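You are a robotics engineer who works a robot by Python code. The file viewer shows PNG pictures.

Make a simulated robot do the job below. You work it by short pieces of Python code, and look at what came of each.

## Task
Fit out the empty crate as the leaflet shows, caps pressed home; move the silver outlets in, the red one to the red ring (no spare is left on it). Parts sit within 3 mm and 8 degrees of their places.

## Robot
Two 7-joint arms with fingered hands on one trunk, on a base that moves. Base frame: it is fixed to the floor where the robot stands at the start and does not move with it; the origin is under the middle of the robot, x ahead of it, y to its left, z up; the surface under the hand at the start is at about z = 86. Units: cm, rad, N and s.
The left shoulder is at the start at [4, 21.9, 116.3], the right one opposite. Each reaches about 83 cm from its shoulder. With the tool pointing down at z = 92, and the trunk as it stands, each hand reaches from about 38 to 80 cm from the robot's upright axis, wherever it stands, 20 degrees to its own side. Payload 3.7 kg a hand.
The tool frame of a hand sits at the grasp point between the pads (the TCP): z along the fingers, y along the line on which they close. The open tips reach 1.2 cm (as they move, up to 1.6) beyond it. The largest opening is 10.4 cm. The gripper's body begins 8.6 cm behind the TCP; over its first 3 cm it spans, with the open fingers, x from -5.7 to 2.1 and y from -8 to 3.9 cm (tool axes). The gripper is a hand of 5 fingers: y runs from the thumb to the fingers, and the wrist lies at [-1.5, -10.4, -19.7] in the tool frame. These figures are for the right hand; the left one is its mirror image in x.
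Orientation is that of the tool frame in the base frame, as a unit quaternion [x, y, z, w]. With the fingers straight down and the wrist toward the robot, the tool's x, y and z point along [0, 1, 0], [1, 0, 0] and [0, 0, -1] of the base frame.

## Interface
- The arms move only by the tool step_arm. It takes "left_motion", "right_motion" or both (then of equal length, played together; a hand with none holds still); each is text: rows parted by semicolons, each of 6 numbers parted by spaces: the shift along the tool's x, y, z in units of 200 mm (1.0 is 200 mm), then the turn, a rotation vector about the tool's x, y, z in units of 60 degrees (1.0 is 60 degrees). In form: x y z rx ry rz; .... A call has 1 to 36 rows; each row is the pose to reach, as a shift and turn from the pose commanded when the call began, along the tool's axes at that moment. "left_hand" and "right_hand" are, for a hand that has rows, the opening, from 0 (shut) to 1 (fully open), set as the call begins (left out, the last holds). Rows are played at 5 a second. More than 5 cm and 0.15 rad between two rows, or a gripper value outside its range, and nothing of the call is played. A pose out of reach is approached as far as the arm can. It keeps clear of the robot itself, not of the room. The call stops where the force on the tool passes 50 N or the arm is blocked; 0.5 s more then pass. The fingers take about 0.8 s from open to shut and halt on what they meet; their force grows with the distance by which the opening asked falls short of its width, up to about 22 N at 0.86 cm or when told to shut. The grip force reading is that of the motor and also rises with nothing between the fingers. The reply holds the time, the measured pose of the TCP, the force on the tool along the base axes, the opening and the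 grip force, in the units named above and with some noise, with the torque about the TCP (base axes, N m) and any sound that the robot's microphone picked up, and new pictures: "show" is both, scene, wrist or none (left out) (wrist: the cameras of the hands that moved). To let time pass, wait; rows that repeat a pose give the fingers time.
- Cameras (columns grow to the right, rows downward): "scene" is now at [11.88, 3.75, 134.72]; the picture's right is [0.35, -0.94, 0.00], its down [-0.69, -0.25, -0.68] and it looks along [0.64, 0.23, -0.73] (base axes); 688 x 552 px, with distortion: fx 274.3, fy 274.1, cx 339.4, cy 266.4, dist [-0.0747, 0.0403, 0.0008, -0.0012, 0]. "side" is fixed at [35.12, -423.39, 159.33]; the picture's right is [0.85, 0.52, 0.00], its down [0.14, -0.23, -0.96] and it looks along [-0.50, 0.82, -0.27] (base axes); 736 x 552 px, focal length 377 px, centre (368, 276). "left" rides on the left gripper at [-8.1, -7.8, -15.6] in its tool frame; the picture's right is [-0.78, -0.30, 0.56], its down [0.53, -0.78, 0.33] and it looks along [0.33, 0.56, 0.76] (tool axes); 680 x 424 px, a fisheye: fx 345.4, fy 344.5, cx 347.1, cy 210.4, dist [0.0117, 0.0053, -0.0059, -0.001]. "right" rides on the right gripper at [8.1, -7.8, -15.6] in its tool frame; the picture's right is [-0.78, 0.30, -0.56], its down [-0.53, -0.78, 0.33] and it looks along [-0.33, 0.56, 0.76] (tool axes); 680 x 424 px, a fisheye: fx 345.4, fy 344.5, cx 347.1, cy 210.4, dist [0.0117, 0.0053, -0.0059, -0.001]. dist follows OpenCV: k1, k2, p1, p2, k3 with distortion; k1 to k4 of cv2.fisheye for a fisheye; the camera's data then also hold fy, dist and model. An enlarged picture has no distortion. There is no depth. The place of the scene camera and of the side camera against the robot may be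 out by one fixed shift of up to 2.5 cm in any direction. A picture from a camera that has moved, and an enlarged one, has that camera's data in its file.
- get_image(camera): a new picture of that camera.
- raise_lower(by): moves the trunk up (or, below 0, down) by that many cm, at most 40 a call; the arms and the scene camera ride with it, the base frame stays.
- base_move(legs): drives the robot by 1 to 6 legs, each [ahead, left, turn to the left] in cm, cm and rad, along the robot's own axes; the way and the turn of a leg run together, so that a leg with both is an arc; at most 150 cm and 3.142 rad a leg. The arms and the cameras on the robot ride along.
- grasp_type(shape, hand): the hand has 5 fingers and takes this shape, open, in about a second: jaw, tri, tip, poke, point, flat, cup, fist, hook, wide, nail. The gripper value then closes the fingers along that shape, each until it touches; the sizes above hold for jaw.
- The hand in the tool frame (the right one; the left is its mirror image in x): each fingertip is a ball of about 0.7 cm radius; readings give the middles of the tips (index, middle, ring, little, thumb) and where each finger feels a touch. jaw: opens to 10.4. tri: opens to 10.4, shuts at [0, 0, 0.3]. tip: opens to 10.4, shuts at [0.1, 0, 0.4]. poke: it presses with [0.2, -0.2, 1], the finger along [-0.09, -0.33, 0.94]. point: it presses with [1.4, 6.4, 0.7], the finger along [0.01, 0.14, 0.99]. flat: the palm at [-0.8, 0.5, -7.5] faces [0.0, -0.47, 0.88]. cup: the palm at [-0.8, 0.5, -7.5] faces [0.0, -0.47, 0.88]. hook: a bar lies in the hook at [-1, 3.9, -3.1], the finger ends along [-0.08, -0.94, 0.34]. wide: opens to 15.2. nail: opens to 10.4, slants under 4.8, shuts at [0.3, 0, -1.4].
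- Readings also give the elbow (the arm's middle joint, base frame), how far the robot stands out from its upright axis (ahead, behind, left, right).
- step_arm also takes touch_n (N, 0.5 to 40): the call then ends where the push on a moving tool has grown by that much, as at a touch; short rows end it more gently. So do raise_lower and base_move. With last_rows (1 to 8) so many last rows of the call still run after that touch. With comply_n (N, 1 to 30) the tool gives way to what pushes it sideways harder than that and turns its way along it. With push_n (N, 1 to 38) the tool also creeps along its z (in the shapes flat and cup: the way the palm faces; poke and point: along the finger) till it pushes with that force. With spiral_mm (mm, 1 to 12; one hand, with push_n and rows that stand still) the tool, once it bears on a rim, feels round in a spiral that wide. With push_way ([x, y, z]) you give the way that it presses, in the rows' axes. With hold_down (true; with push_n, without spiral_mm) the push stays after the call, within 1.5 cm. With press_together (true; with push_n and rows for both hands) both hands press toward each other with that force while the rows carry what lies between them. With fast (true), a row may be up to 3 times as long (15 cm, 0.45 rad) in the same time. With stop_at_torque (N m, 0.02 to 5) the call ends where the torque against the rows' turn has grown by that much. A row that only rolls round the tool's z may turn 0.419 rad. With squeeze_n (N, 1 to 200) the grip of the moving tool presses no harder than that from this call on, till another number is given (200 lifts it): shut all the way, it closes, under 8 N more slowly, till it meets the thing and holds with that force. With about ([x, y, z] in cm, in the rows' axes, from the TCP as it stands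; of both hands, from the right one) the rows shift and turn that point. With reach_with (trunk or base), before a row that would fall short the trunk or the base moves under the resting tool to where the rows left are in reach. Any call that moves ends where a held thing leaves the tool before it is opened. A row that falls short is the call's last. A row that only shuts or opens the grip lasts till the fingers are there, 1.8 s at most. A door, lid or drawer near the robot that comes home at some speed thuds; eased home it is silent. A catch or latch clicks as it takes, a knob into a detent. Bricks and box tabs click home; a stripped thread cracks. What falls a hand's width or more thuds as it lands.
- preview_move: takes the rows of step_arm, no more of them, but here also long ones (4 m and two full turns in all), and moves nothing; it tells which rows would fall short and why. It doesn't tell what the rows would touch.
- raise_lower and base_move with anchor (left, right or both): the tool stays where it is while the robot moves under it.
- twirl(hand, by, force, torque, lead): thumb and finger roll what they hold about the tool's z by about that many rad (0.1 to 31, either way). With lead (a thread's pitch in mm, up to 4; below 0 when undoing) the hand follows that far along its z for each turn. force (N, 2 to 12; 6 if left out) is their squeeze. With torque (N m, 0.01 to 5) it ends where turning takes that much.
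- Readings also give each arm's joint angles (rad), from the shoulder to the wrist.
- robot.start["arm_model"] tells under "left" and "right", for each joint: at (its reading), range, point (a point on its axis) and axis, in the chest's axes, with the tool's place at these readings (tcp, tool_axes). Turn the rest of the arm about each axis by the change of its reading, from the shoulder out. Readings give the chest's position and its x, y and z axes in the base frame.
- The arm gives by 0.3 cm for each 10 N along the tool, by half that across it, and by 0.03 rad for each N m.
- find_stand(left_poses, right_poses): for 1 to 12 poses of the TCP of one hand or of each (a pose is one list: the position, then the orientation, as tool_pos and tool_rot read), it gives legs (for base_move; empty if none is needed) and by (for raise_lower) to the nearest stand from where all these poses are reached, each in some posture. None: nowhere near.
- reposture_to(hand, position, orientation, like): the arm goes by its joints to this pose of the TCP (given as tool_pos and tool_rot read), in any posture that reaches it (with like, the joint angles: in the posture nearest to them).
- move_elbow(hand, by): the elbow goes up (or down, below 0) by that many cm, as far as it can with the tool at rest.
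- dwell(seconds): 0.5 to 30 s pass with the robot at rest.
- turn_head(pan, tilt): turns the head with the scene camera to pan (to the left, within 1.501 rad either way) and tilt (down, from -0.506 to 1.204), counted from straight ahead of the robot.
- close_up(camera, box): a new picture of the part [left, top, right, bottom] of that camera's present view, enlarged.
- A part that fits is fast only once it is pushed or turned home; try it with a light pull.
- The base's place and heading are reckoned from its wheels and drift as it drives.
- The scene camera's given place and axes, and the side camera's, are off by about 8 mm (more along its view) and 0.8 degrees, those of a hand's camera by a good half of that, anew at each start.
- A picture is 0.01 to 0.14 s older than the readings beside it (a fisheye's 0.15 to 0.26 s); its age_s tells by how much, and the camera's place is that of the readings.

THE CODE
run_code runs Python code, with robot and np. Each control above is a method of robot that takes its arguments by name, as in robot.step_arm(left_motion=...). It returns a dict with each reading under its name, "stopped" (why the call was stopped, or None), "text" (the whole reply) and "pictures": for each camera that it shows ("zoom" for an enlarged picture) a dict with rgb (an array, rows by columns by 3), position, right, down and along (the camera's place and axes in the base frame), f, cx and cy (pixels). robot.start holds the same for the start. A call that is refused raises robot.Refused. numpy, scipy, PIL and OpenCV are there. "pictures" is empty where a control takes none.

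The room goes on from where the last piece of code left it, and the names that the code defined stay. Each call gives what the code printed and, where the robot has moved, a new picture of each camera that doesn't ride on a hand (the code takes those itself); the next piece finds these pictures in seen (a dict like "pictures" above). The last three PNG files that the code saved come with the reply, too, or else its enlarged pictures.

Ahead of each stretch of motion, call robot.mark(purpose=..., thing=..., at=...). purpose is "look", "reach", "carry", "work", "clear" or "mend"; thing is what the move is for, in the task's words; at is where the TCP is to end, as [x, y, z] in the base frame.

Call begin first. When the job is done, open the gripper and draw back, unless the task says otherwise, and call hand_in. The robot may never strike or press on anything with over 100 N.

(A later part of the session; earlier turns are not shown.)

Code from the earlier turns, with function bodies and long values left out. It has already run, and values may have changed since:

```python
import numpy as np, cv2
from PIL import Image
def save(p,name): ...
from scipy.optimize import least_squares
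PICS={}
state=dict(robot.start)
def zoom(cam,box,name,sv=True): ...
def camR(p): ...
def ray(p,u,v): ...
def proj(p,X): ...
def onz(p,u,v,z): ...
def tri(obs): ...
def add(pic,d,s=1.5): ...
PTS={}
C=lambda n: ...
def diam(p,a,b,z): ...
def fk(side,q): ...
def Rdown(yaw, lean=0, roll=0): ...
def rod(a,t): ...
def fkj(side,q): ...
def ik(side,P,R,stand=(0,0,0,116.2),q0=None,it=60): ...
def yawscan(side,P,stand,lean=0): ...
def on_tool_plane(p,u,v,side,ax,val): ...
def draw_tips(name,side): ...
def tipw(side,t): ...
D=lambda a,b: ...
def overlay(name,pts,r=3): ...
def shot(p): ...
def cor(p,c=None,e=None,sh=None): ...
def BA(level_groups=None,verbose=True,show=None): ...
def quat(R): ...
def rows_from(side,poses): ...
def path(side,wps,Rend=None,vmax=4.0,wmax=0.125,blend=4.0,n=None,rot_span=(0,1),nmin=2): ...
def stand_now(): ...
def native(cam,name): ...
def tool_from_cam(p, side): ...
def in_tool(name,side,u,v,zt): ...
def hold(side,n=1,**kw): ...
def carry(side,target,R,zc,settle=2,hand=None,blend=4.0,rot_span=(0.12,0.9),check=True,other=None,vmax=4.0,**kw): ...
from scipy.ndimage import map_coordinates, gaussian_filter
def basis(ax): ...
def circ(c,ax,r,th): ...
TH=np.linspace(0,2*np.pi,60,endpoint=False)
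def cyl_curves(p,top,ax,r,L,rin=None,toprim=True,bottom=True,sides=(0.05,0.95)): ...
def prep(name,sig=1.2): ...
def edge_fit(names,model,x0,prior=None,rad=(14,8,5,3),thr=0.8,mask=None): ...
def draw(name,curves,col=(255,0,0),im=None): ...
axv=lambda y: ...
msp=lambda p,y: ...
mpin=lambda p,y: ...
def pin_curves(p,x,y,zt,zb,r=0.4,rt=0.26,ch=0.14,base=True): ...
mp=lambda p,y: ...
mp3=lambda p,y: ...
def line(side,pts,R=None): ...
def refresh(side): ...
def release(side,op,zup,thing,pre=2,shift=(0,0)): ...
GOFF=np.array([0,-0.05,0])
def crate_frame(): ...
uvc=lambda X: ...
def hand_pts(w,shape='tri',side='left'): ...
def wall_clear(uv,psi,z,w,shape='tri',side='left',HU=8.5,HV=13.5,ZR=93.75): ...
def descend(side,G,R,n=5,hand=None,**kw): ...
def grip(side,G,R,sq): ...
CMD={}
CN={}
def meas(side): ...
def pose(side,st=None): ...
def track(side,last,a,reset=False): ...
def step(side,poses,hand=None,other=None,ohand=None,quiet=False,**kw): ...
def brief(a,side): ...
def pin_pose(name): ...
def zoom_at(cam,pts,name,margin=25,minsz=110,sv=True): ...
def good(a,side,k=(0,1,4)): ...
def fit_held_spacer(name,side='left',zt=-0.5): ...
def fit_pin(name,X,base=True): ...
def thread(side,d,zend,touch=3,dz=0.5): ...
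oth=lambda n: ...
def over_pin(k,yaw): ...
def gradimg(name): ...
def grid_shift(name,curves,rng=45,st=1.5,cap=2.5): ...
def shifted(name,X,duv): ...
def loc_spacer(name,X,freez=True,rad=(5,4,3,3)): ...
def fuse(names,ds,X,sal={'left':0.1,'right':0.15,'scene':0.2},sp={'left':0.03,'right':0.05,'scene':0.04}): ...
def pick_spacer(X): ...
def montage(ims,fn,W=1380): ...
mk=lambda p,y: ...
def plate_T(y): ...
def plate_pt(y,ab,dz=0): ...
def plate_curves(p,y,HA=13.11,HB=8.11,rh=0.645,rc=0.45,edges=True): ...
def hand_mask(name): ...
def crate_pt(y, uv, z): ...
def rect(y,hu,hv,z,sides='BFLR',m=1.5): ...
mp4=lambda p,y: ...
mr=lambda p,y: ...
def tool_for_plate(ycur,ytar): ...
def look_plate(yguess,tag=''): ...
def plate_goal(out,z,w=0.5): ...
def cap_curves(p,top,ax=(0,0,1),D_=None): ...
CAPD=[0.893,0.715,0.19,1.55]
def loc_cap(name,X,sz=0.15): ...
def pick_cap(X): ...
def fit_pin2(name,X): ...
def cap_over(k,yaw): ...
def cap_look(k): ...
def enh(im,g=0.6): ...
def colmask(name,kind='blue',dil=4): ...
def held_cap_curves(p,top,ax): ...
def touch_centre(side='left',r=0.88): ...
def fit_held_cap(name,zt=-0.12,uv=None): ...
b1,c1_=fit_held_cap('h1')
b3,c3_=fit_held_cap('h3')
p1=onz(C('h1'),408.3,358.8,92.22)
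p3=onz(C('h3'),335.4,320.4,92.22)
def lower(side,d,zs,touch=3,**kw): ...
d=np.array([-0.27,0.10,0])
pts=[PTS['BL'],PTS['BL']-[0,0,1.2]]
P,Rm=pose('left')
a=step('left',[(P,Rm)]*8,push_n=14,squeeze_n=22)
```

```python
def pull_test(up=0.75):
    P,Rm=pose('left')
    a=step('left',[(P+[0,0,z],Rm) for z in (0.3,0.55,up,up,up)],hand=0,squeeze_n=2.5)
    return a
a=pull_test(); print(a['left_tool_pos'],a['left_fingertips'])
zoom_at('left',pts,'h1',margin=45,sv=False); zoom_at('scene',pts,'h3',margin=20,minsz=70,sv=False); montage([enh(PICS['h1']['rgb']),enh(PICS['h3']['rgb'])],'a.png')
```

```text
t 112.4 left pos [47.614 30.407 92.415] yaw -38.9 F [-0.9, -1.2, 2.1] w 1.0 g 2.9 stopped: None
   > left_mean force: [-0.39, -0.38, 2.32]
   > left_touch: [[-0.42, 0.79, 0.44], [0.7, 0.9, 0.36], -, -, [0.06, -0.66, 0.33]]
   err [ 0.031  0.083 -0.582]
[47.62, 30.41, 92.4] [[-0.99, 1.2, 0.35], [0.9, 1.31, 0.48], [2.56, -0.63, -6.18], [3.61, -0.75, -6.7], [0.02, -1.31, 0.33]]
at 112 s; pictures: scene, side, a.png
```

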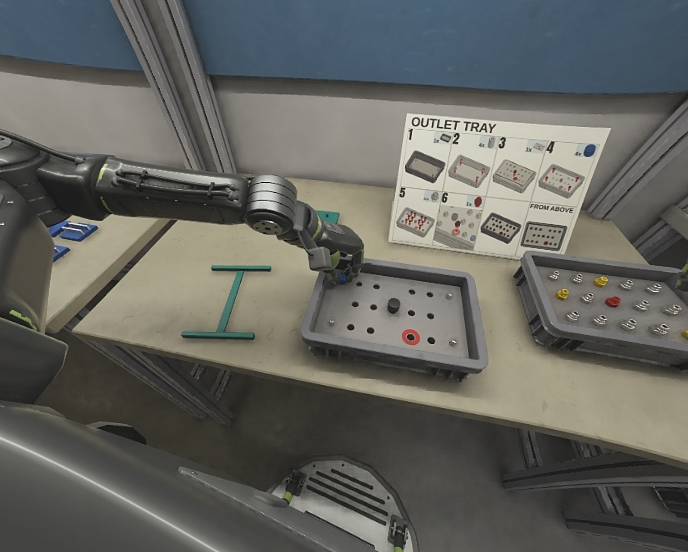

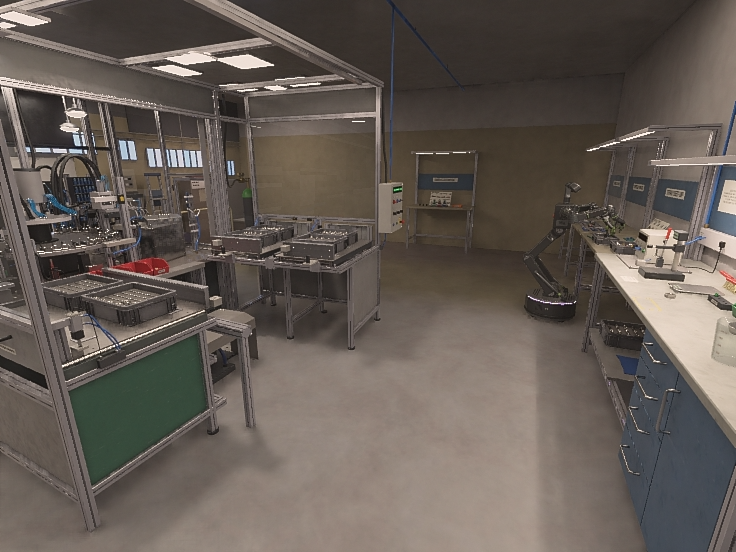

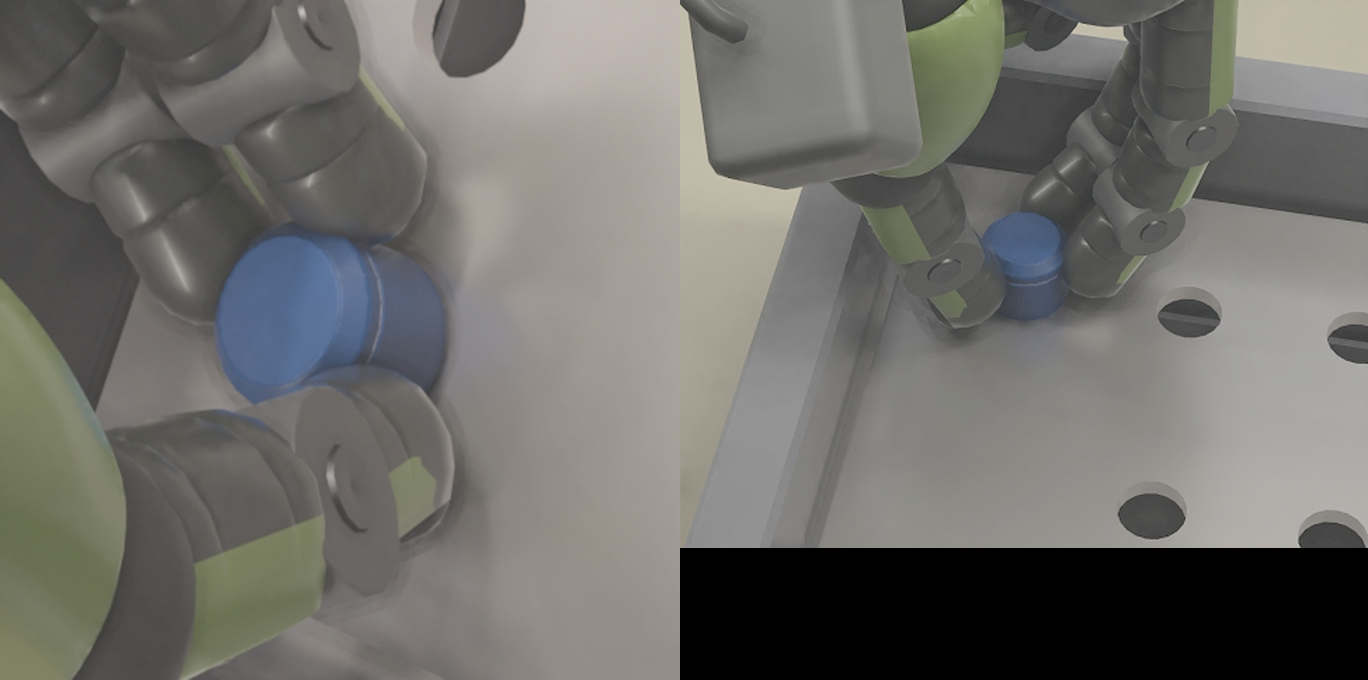

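```python
P,Rm=pose('left')
a=step('left',[(P+[0,0,z],Rm) for z in (0.25,0.45,0.45,0.45)]); print(a['left_tool_pos'],a['left_fingertips'])
zoom_at('scene',pts,'h3',margin=20,minsz=70,sv=False); Image.fromarray(enh(PICS['h3']['rgb'])).save('a.png')
```

```text
t 113.3 left pos [47.613 30.44  92.758] yaw -38.9 F [-2.0, -0.6, -3.9] w 0.8 g 2.5 stopped: None
   > left_mean force: [-0.71, -0.17, -2.99]
   > left_touch: [[-0.47, 0.78, 0.33], [0.58, 0.91, 0.45], -, -, [0.1, -0.7, 0.38]]
   err [-0.003  0.065 -0.214]
[47.61, 30.4, 92.68] [[-0.99, 1.2, 0.35], [0.9, 1.31, 0.48], [2.56, -0.73, -6.01], [3.67, -0.7, -6.62], [0.06, -1.29, 0.37]]
at 113 s; pictures: scene, side, a.png
```

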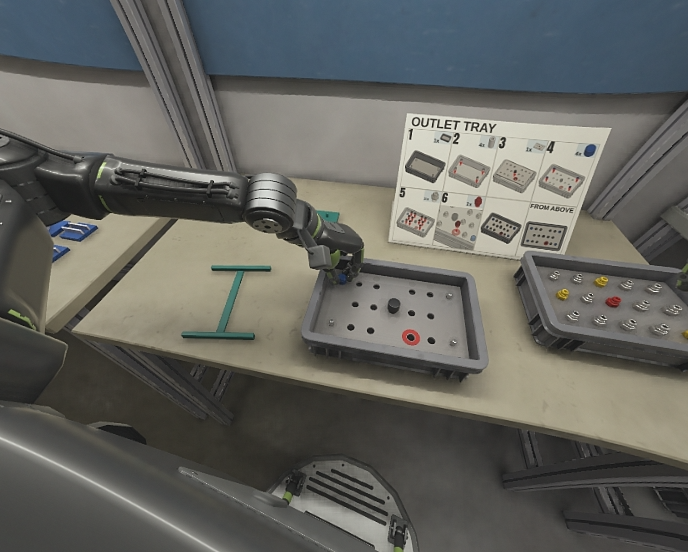

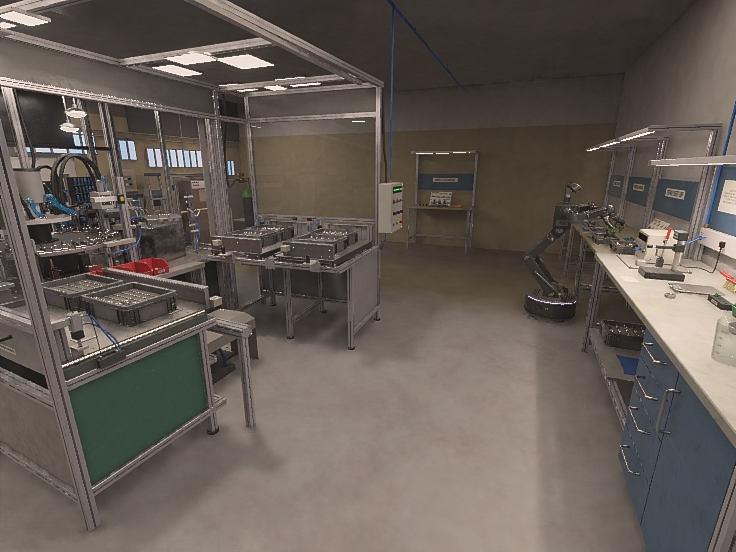

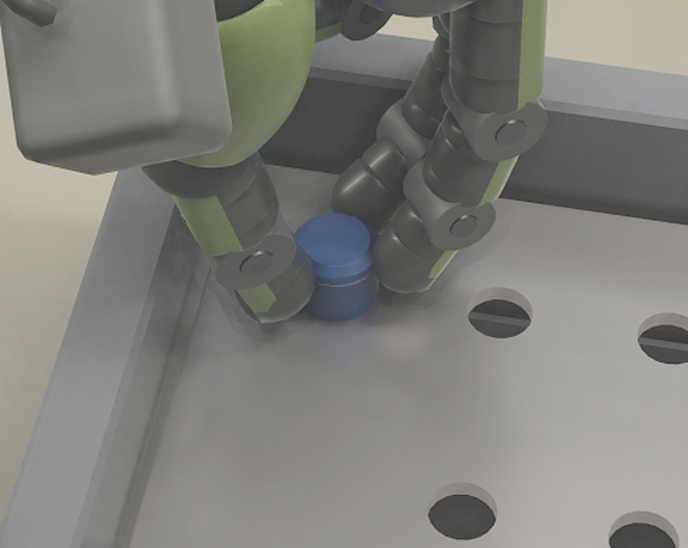

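```python
a=release('left',0.16,96.0,'cap')
def reach_cap(k,yaw):
    R=Rdown(yaw); H=PTS[k]+[0.05,0,2.9]-R@GOFF
    robot.mark(purpose='reach',thing='cap',at=[float(PTS[k][0]),float(PTS[k][1]),88.35])
    a=carry('left',H,R,96.5,rot_span=(0,0.95),blend=5,hand=0.27)
    if a is None: return None
    zoom_at('left',[PTS[k],PTS[k]-[0,0,1.6]],'g1',margin=45,sv=False)
    X,q_,cv_=loc_cap('g1',PTS[k]+[0.05,0,0.05]); print(X,q_); Image.fromarray(draw('g1',cv_)).save('g0.png'); return X,q_
r_=reach_cap('c1',-38); print(state['left_joint angles'])
```

```text
t 115.2 left pos [47.63  30.438 96.014] yaw -38.9 F [0.3, -0.5, -0.5] w 1.76 g 0.1 stopped: None
   err [ 0.051 -0.005  0.043]
t 118.8 left pos [68.357 56.839 91.515] yaw -38.0 F [-0.3, 0.5, 0.7] w 2.76 g 0.1 stopped: None
   > left_mean force: [-0.36, 0.17, 0.08]
   err [-0.098 -0.01  -0.034]
[68.408 56.973 88.695] 0.9241379310344827
[1.466, 0.742, -1.52, 0.656, 2.028, -1.051, -0.899]
at 119 s; pictures: scene, side, g0.png
```

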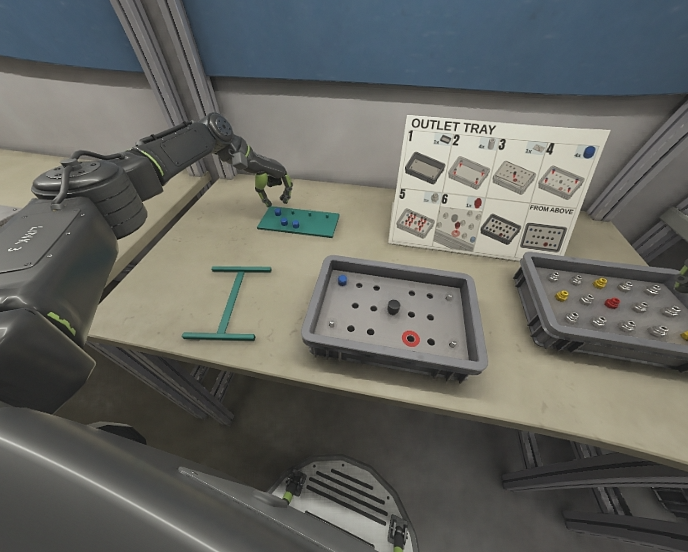

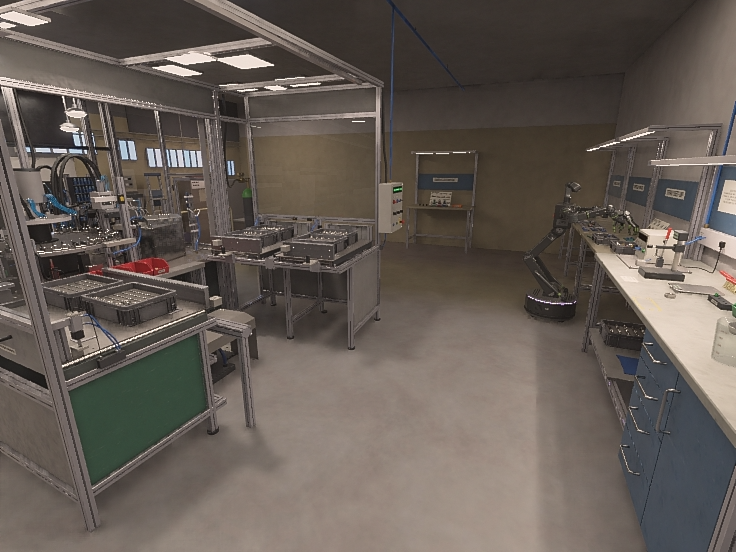

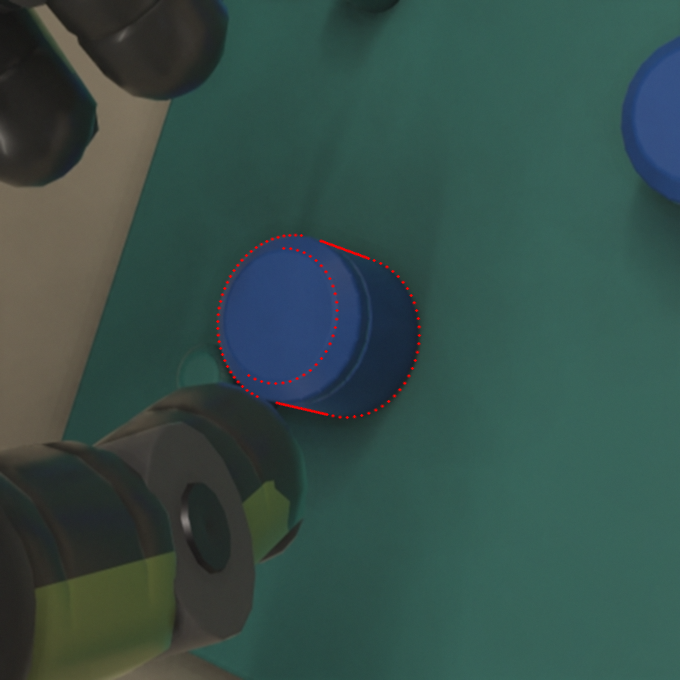

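```python
def fit_pin2(name,X):
    def m(p,y):
        c=pin_curves(p,y[0],y[1],92.22,91.0,0.397,0.255,ch=0.15,base=True)
        t0=np.arctan2(p['position'][1]-y[1],p['position'][0]-y[0]); th=t0+np.pi+np.linspace(-1.3,1.3,20)
        return [c[0],c[4],np.c_[y[0]+0.27*np.cos(th),y[1]+0.27*np.sin(th),np.full(20,92.22)],c[1],c[2][::3],c[3][::3]]
    duv,sc=grid_shift(name,m(C(name),X),rng=16 if PICS[name]['cam']!='scene' else 6,st=1); X1=shifted(name,np.array(X),duv)
    x,q_=edge_fit([name],m,X1[:2],rad=(3,3,2)); print('pin',x,round(q_,2),'was',X); return np.r_[x,92.22],m(C(name),x)
def cap_look(k):
    P,Rm=pose('left'); pts=[PTS[k],PTS[k]-[0,0,1.2],P+Rm@[0,0,-0.3]]
    zoom_at('left',pts,'h1',margin=35,sv=False); zoom_at('scene',pts,'h3',margin=20,minsz=70,sv=False)
    ims=[];ds=[]
    for n in('h1','h3'):
        try:
            bot,c1_=fit_held_cap(n); pin,c2_=fit_pin2(n,PTS[k]+([0,0.05,0] if n=='h3' else 0)); print(n,'need',pin-bot); ds.append(pin-bot); ims.append(draw(n,c2_,(0,255,0),draw(n,c1_,im=enh(PICS[n]['rgb']))))
        except Exception as e: print(n,e); ds.append(None); ims.append(enh(PICS[n]['rgb']))
    montage(ims,'a.png'); return ds
P,Rm=pose('left'); print('peg',Rm.T@(onz(C('g1'),199,372,88.3)-r_[0]))
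a=pick_cap(r_[0])
if a and good(a,'left'): ds=cap_over('FL',-34)
```

```text
peg [1.343 0.03  0.395]
t 120.6 left pos [68.453 56.956 88.433] yaw -38.0 F [-0.4, -0.7, -0.3] w 2.76 g 0.1 stopped: None
   err [0.025 0.067 0.043]
at grasp [ 0.064 -0.075 -0.261] 0.9310344827586207
t 121.7 left pos [68.453 56.956 88.433] yaw -38.0 F [0.1, 0.2, 0.3] w 0.99 g 4.0 stopped: None
   > left_mean force: [0.24, -0.08, 0.34]
   > left_touch: [[-0.52, 0.44, 0.59], [0.58, 0.51, 0.37], -, -, [0.07, -1.02, 0.34]]
[[-0.89, 0.92, 0.41], [0.88, 1.08, 0.44], [2.43, -0.69, -5.47], [3.7, -0.71, -6.22], [0.02, -1.76, 0.35]]
t 126.4 left pos [37.96  28.821 95.801] yaw -34.0 F [0.4, -0.5, -0.3] w 0.91 g 6.8 stopped: None
   > left_mean force: [-0.01, -0.35, -0.06]
   > left_touch: [[-0.58, 0.49, 0.42], [0.58, 0.69, 0.37], -, -, [-0.02, -0.91, 0.36]]
   err [ 0.107  0.073 -0.128]
held: tool top [ 0.086  0.049 -0.12 ] bot [ 0.059 -0.001  1.48 ] tilt [ 2.052 -0.202] 0.79 touch [ 0.113 -0.048]
pin [38.026 28.884] 0.86 was [37.943 28.809 92.223]
h1 need [ 0.034  0.014 -2.101]
held: tool top [ 0.099  0.025 -0.12 ] bot [ 0.058 -0.058  1.48 ] tilt [ 3.29  -0.444] 0.85 touch [ 0.113 -0.048]
pin [37.982 28.879] 0.82 was [37.943 28.859 92.223]
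h3 need [ 0.037 -0.022 -2.101]
at 126 s; pictures: scene, side, g1.png, a.png
```

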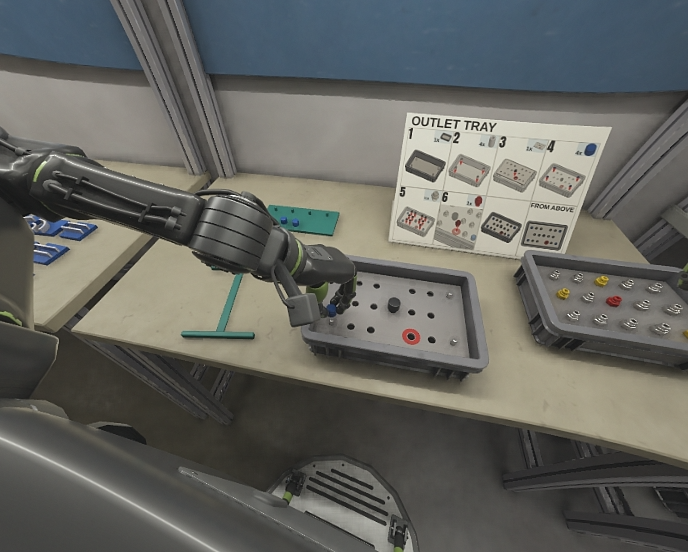

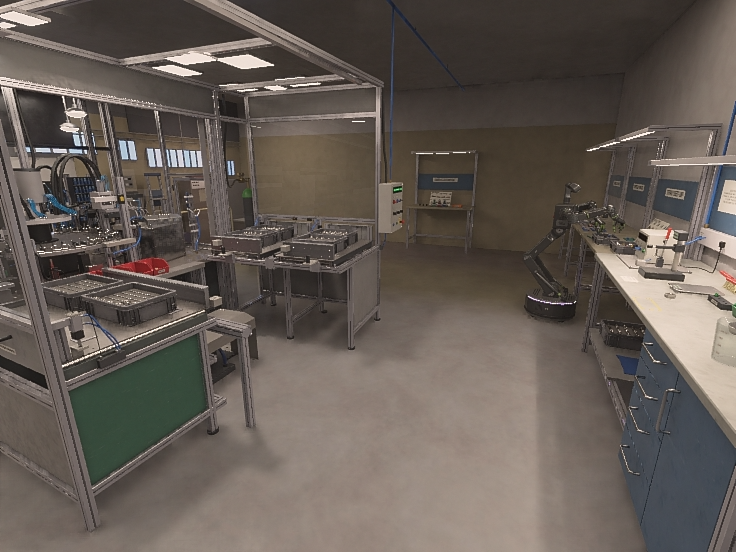

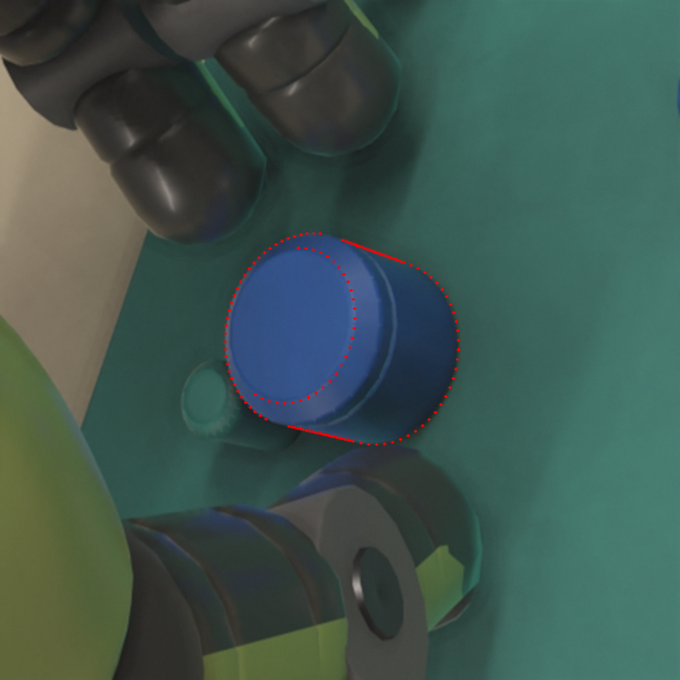

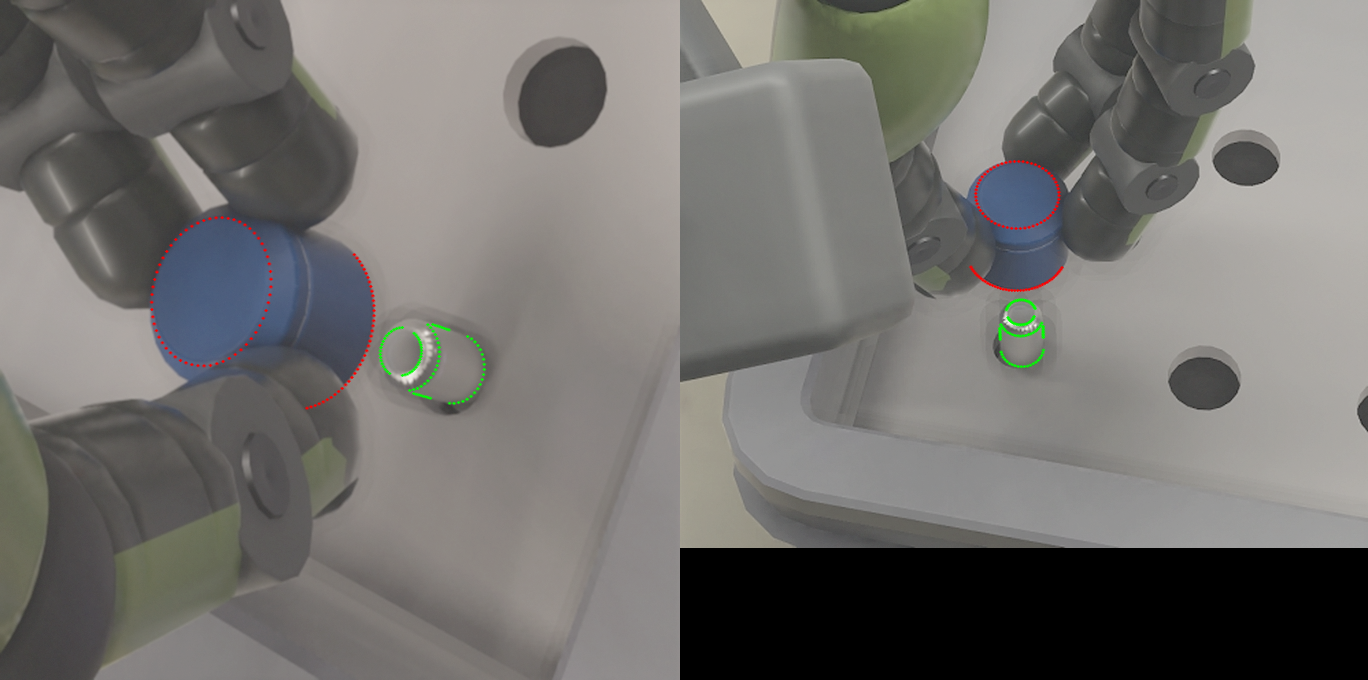

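```python
def seat_cap(k,d):
    P,Rm=pose('left')
    a=lower('left',d,[P[2]-0.4,P[2]-0.9,P[2]-1.4,94.05,93.75,93.5,93.25,93.0,92.75,92.5],squeeze_n=12)
    P,Rm=pose('left'); zm=a['left_tool_pos'][2]
    if zm>93.0: print('stopped high',zm); return False
    robot.mark(purpose='work',thing='cap',at=[float(P[0]),float(P[1]),92.2])
    a=step('left',[(P,Rm)]*7,push_n=14,squeeze_n=22); snap='snap' in a['text']; fz=a['left_contact_force'][2]
    if not snap: return False
    P,Rm=pose('left'); up=0.45+0.055*fz
    a=step('left',[(P+[0,0,z*up],Rm) for z in (0.35,0.7,1,1,1,1)],hand=0,squeeze_n=2.5)
    CMD['left']=(meas('left')[0]+[0,0,0.12],CMD['left'][1]); CN['left']=1
    pts=[PTS[k],PTS[k]-[0,0,1.2]]
    zoom_at('left',pts,'h1',margin=45,sv=False); zoom_at('scene',pts,'h3',margin=20,minsz=70,sv=False); montage([enh(PICS['h1']['rgb']),enh(PICS['h3']['rgb'])],'b.png')
    return a['left_mean force'][2]
print(seat_cap('FL',np.array([0.05,0.0,0])))
```

```text
t 128.7 left pos [38.005 28.837 92.506] yaw -34.0 F [-0.8, 1.0, 1.5] w 0.84 g 11.9 stopped: None
   > left_touch: [[-0.81, 0.62, 0.42], [0.58, 0.65, 0.38], -, -, [-0.15, -0.89, 0.26]]
   err [-0.035  0.112  0.043]
t 130.6 left pos [37.954 28.917 92.2  ] yaw -34.1 F [-1.1, 5.6, 12.9] w 0.64 g 22.3 stopped: None
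   > left_mean force: [-0.79, 2.15, 10.78]
   > left_touch: [[-0.54, 0.67, 0.41], [0.81, 0.44, 0.62], -, -, [0.0, -0.93, 0.35]]
   > heard: snap
   err [-0.052  0.081 -0.306]
t 132.3 left pos [38.027 28.879 92.799] yaw -34.1 F [0.6, 1.5, -1.5] w 0.63 g 2.3 stopped: None
   > left_mean force: [0.09, 1.58, -3.41]
   > left_touch: [[-0.56, 0.65, 0.6], [0.56, 0.67, 0.54], -, -, [-0.01, -0.93, 0.59]]
   err [ 0.073 -0.039 -0.561]
-3.41
at 132 s; pictures: scene, side, b.png
```

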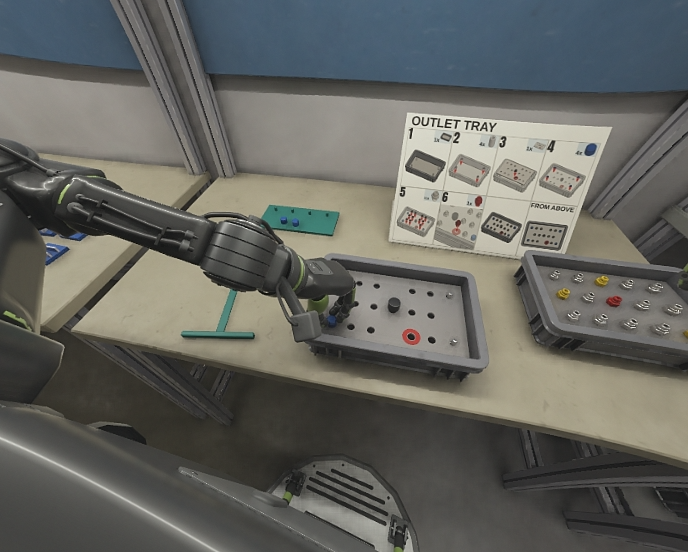

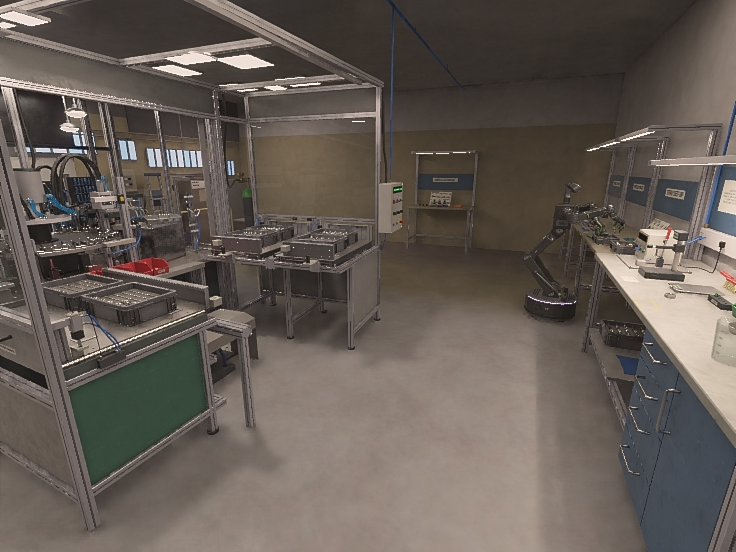

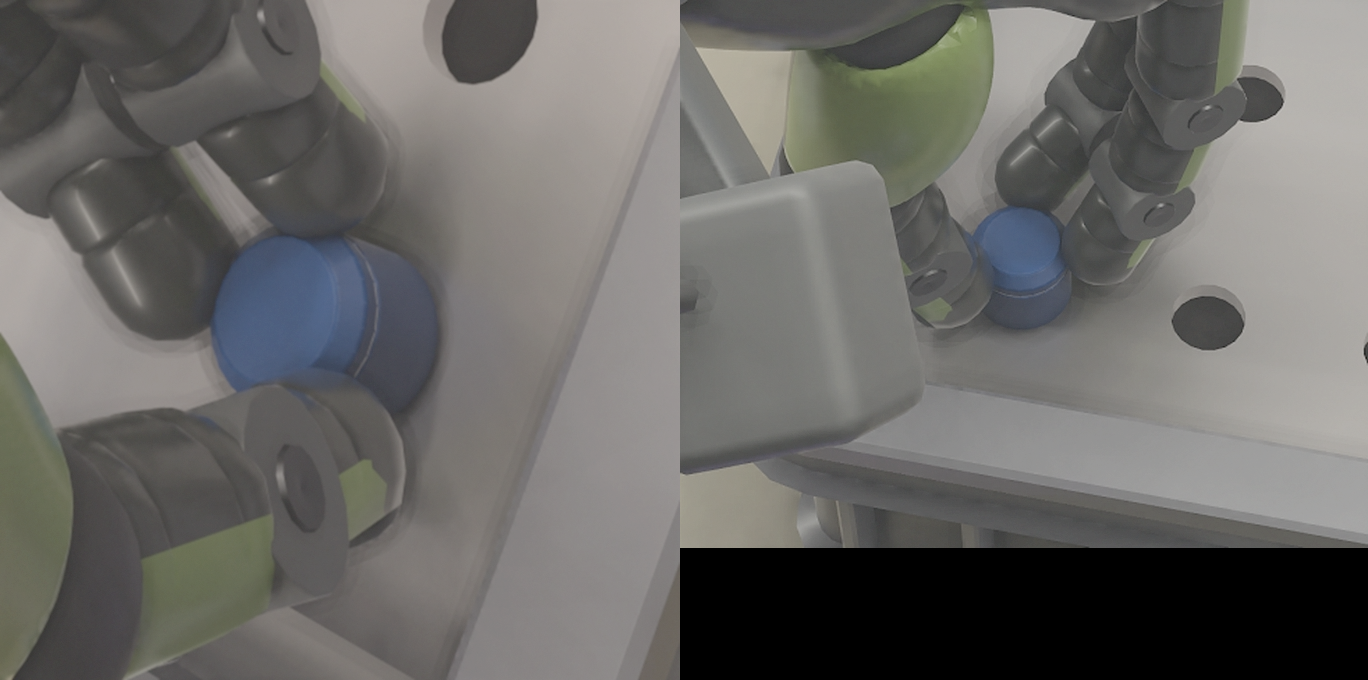

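```python
a=release('left',0.16,96.0,'cap')
r_=reach_cap('c3',25)
if r_ and r_[1]>0.75:
    a=pick_cap(r_[0])
    if a and good(a,'left'): ds=cap_over('FR',40)
```

```text
t 134.1 left pos [37.944 28.841 95.957] yaw -34.1 F [0.4, 0.4, -0.6] w 1.66 g 0.1 stopped: None
   err [-0.167 -0.076 -0.085]
t 137.9 left pos [64.98  53.151 91.533] yaw 25.0 F [-0.2, 0.1, 0.2] w 2.64 g 0.2 stopped: None
   > left_mean force: [0.07, -0.31, 0.12]
   err [-0.003  0.069  0.003]
[65.092 53.318 88.721] 0.8819444444444444
t 139.4 left pos [65.131 53.323 88.439] yaw 25.0 F [-0.4, -0.6, -0.1] w 2.64 g 0.0 stopped: None
   err [-0.026 -0.063 -0.048]
at grasp [-0.05  -0.095 -0.022] 0.8206896551724138
t 140.5 left pos [65.131 53.323 88.439] yaw 25.0 F [-0.1, 0.5, 0.1] w 1.27 g 7.3 stopped: None
   > left_mean force: [-0.03, -0.17, 0.17]
   > left_touch: [[-0.62, 0.78, 0.44], [0.48, 0.8, 0.41], -, -, [-0.09, -0.78, 0.32]]
[[-0.87, 1.28, 0.43], [0.94, 1.22, 0.45], [2.47, -0.59, -5.68], [3.58, -0.79, -6.22], [0.0, -1.41, 0.32]]
t 145.4 left pos [41.289  8.053 95.828] yaw 39.9 F [0.6, 1.3, 0.0] w 1.14 g 6.2 stopped: None
   > left_mean force: [-0.11, -0.28, -0.04]
   > left_touch: [[-0.53, 0.81, 0.35], [0.52, 0.8, 0.38], -, -, [0.04, -0.81, 0.29]]
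   err [ 0.19  -0.073  0.042]
held: tool top [-0.014  0.194 -0.12 ] bot [0.027 0.026 1.48 ] tilt [5.54 2.74] 0.75 touch [-0.01   0.086]
pin [41.076  8.274] 0.75 was [41.25   8.067 92.219]
h1 need [-0.216  0.184 -2.128]
held: tool top [-0.382  0.231 -0.12 ] bot [-0.362  0.176  1.48 ] tilt [1.978 0.702] 0.87 touch [-0.01   0.086]
pin [41.256  8.096] 0.87 was [41.25   8.117 92.219]
h3 need [-0.4    0.207 -2.128]
at 145 s; pictures: scene, side, g0.png, g1.png, a.png
```

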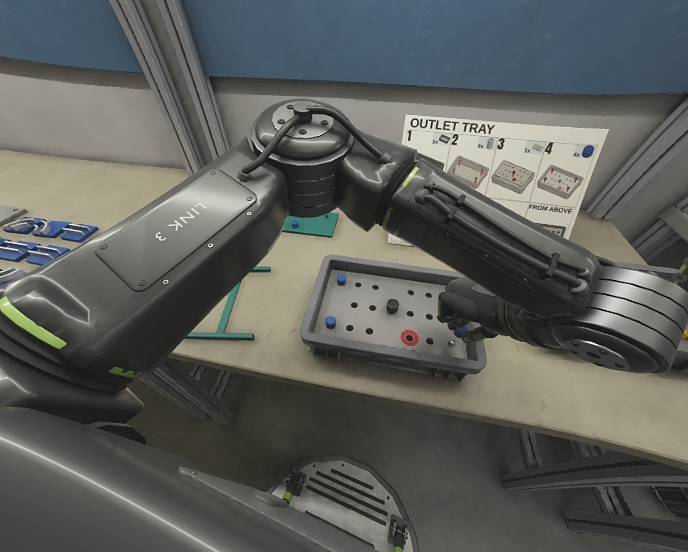

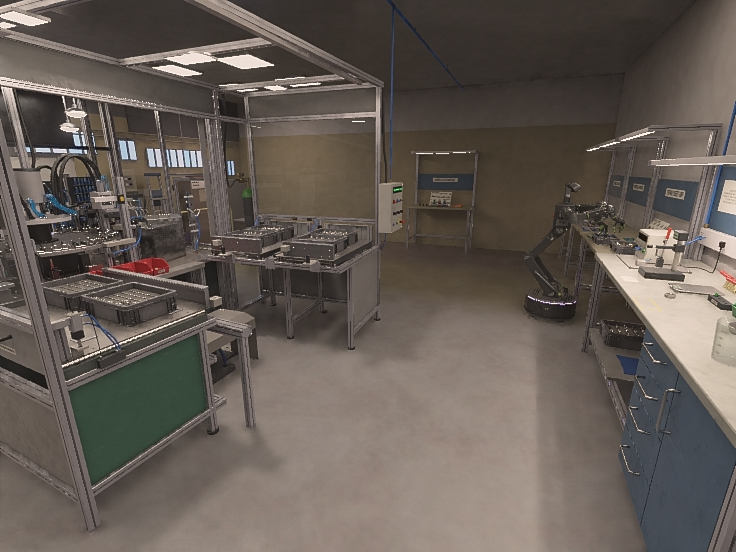

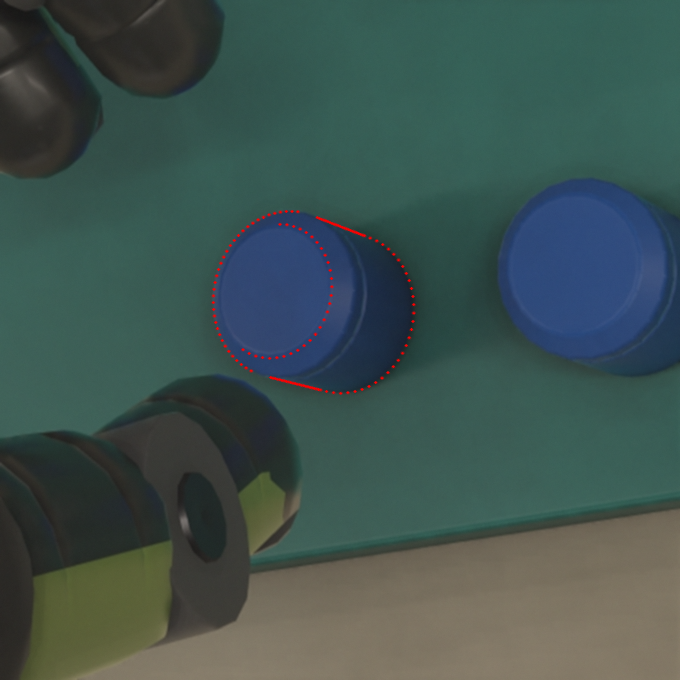

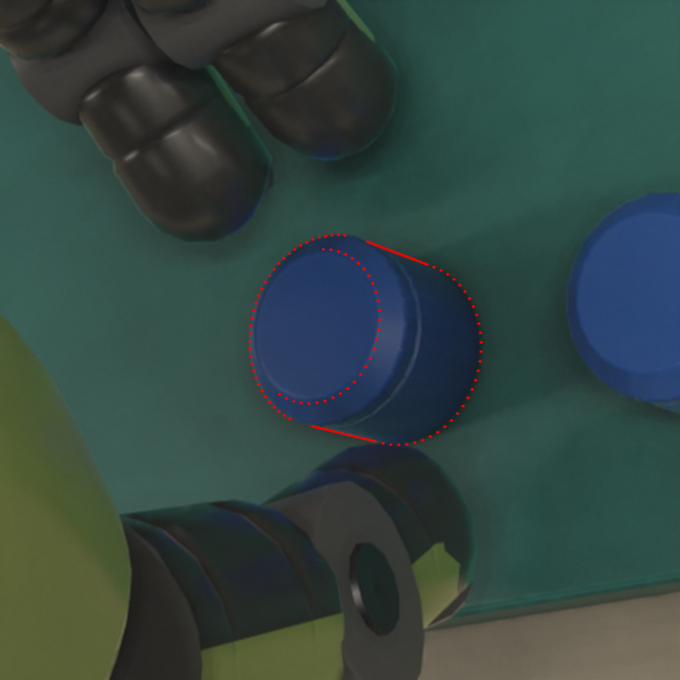

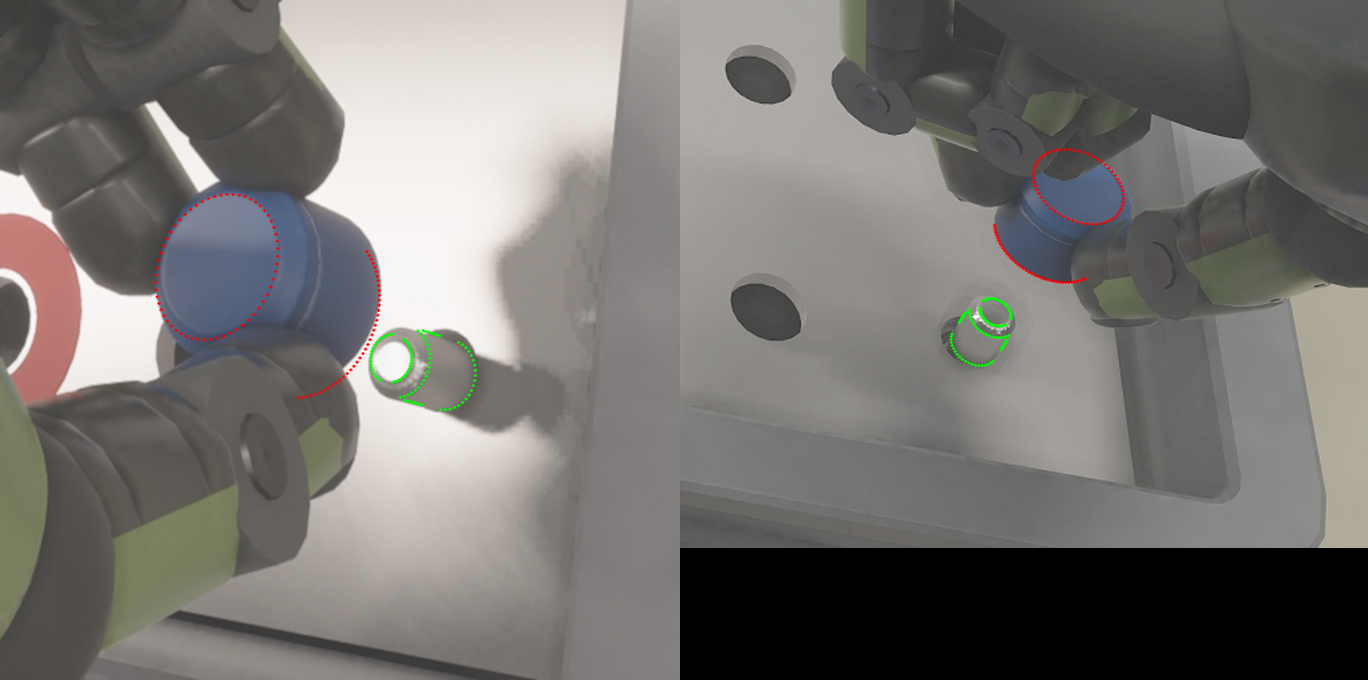

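```python
def colmask(name,kind='blue',dil=4):
    im=gaussian_filter(PICS[name]['rgb'].astype(float),(1,1,0))
    m=(im[...,2]>im[...,0]*1.18+3)&(im[...,2]>im[...,1]*1.1)
    m=cv2.morphologyEx(m.astype(np.uint8),cv2.MORPH_OPEN,np.ones((3,3))); md=cv2.dilate(m,np.ones((2*dil+1,2*dil+1))); H,W=m.shape
    return lambda uv: md[np.clip(uv[:,1].round().astype(int),0,H-1),np.clip(uv[:,0].round().astype(int),0,W-1)]>0
b1,_=fit_held_cap('h1',zt=-0.18); print(np.array([41.076,8.274,92.22])-b1)
print(seat_cap('FR',np.array([-0.36,0.18,0])))
```

```text
held: tool top [-0.044  0.161 -0.18 ] bot [-0.024 -0.004  1.42 ] tilt [4.985 3.223] 0.78 touch [-0.01   0.086]
[-0.225  0.242 -2.188]
t 147.8 left pos [40.929  8.215 92.498] yaw 40.0 F [0.9, 0.3, 2.2] w 1.15 g 11.7 stopped: None
   > left_touch: [[-0.59, 0.8, 0.29], [0.51, 0.83, 0.53], -, -, [-0.04, -0.77, 0.29]]
   err [ 0.005 -0.105 -0.014]
t 149.4 left pos [41.068  8.21  92.217] yaw 40.3 F [-0.9, 1.8, 12.8] w 1.02 g 21.8 stopped: None
   > left_mean force: [0.81, 0.44, 10.44]
   > left_touch: [[-0.54, 0.82, 0.3], [0.51, 0.79, 0.71], -, -, [0.09, -0.82, 0.29]]
   > heard: snap
   err [ 0.138 -0.005 -0.281]
t 151.1 left pos [40.93   8.173 92.637] yaw 40.3 F [1.3, -0.7, -3.2] w 0.97 g 3.1 stopped: None
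   > left_mean force: [1.28, -0.35, -2.88]
   > left_touch: [[-0.55, 0.86, 0.39], [0.42, 0.8, 0.39], -, -, [-0.07, -0.77, 0.38]]
   err [-0.137 -0.038 -0.734]
-2.88
at 151 s; pictures: scene, side, b.png
```

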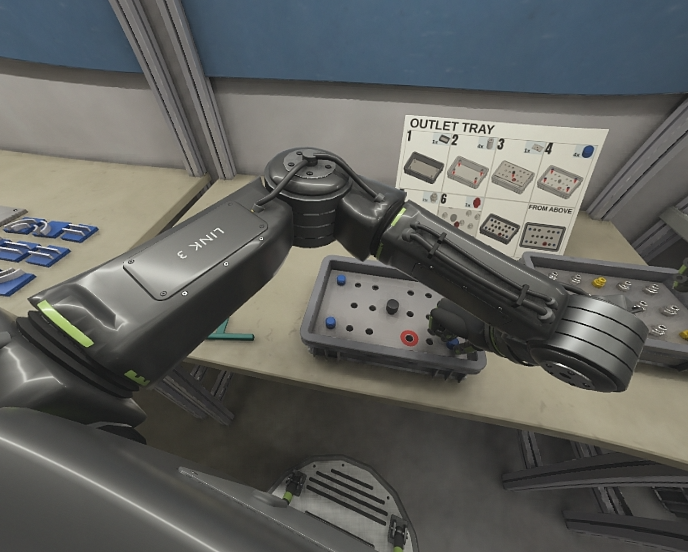

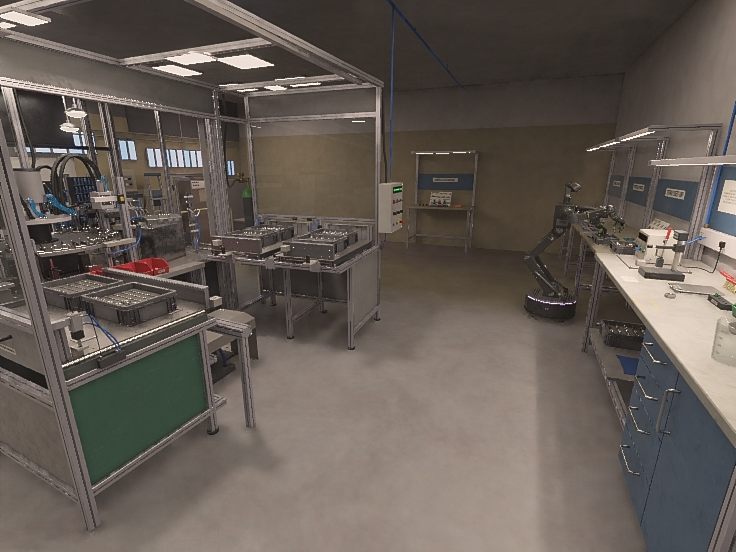

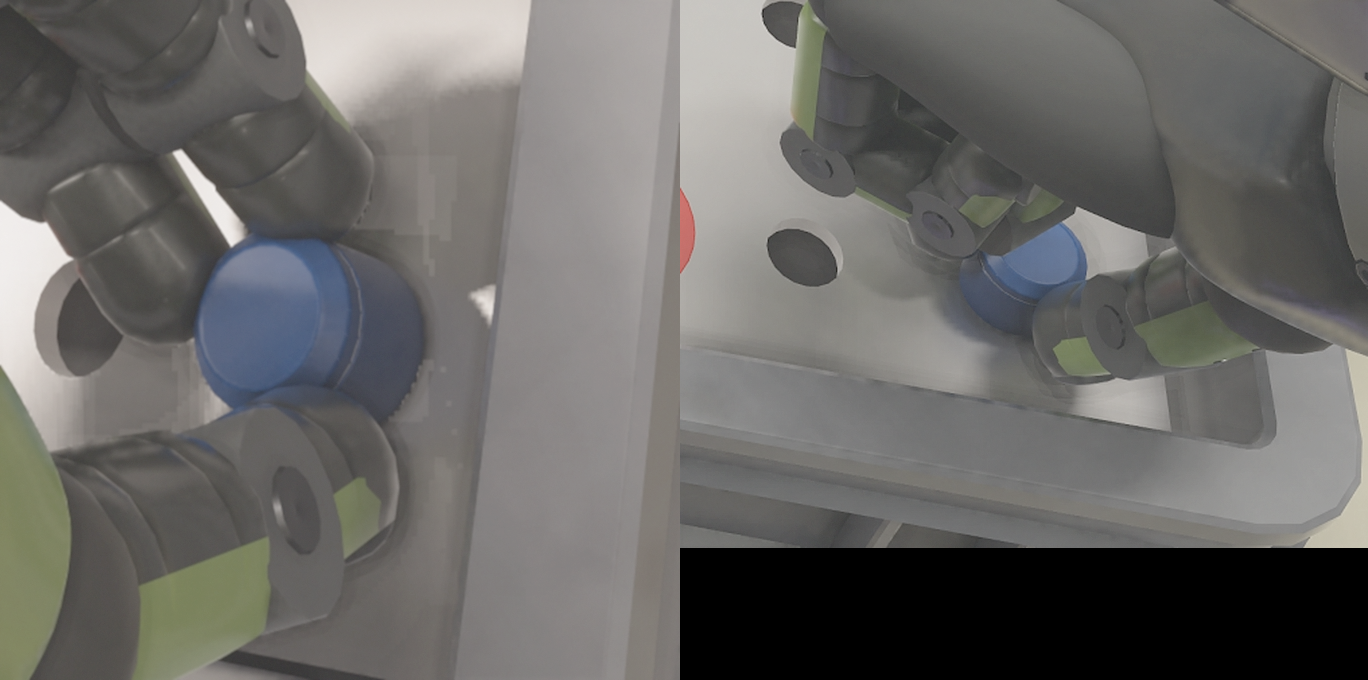

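```python
a=release('left',0.18,96.0,'cap')
r_=reach_cap('c4',40)
if r_ and r_[1]>0.75:
    a=pick_cap(r_[0])
    if a and good(a,'left'): ds=cap_over('BR',56)
import os
for f in('g0.png','g1.png'): os.remove(f)
```

```text
t 153.7 left pos [40.979  8.211 95.978] yaw 40.3 F [0.3, -0.7, -0.2] w 1.65 g 0.1 stopped: None
   err [ 0.096  0.077 -0.044]
t 157.8 left pos [65.233 49.737 91.456] yaw 39.9 F [0.7, 0.7, 0.0] w 2.51 g 0.1 stopped: None
   > left_mean force: [-0.2, -0.13, -0.22]
   err [ 0.053 -0.065 -0.2  ]
[65.168 49.889 88.614] 0.8489208633093526
t 159.2 left pos [65.211 49.901 88.327] yaw 39.8 F [-0.3, 0.5, 0.6] w 2.51 g 0.2 stopped: None
   err [ 0.018 -0.081 -0.067]
at grasp [ 0.027 -0.011 -0.01 ] 0.7793103448275862
t 160.5 left pos [65.211 49.901 88.327] yaw 39.8 F [-0.7, 0.0, 0.1] w 0.91 g 7.1 stopped: None
   > left_mean force: [-0.06, -0.12, 0.01]
   > left_touch: [[-0.64, 0.66, 0.45], [0.6, 0.81, 0.28], -, -, [0.05, -0.79, 0.28]]
[[-1.0, 1.14, 0.42], [0.79, 1.26, 0.4], [2.57, -0.74, -5.95], [3.65, -0.7, -6.57], [-0.03, -1.3, 0.32]]
t 164.4 left pos [51.141  9.596 95.828] yaw 56.0 F [1.3, -0.4, 0.5] w 0.93 g 6.9 stopped: None
   > left_mean force: [0.05, -0.13, -0.36]
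   > left_touch: [[-0.68, 0.77, 0.46], [0.54, 0.87, 0.42], -, -, [0.0, -0.88, 0.34]]
   err [ 0.071 -0.153  0.109]
held: tool top [ 0.141  0.307 -0.12 ] bot [0.121 0.226 1.48 ] tilt [1.058 2.873] 0.86 touch [-0.018  0.101]
pin [50.992  9.77 ] 0.78 was [51.127  9.626 92.206]
h1 need [-0.174 -0.079 -2.127]
held: tool top [-0.499  0.298 -0.12 ] bot [-0.448  0.233  1.48 ] tilt [2.83  0.975] 0.87 touch [-0.018  0.101]
pin [51.127  9.678] 0.92 was [51.127  9.676 92.206]
h3 need [-0.515  0.142 -2.127]
at 164 s; pictures: scene, side, a.png
```

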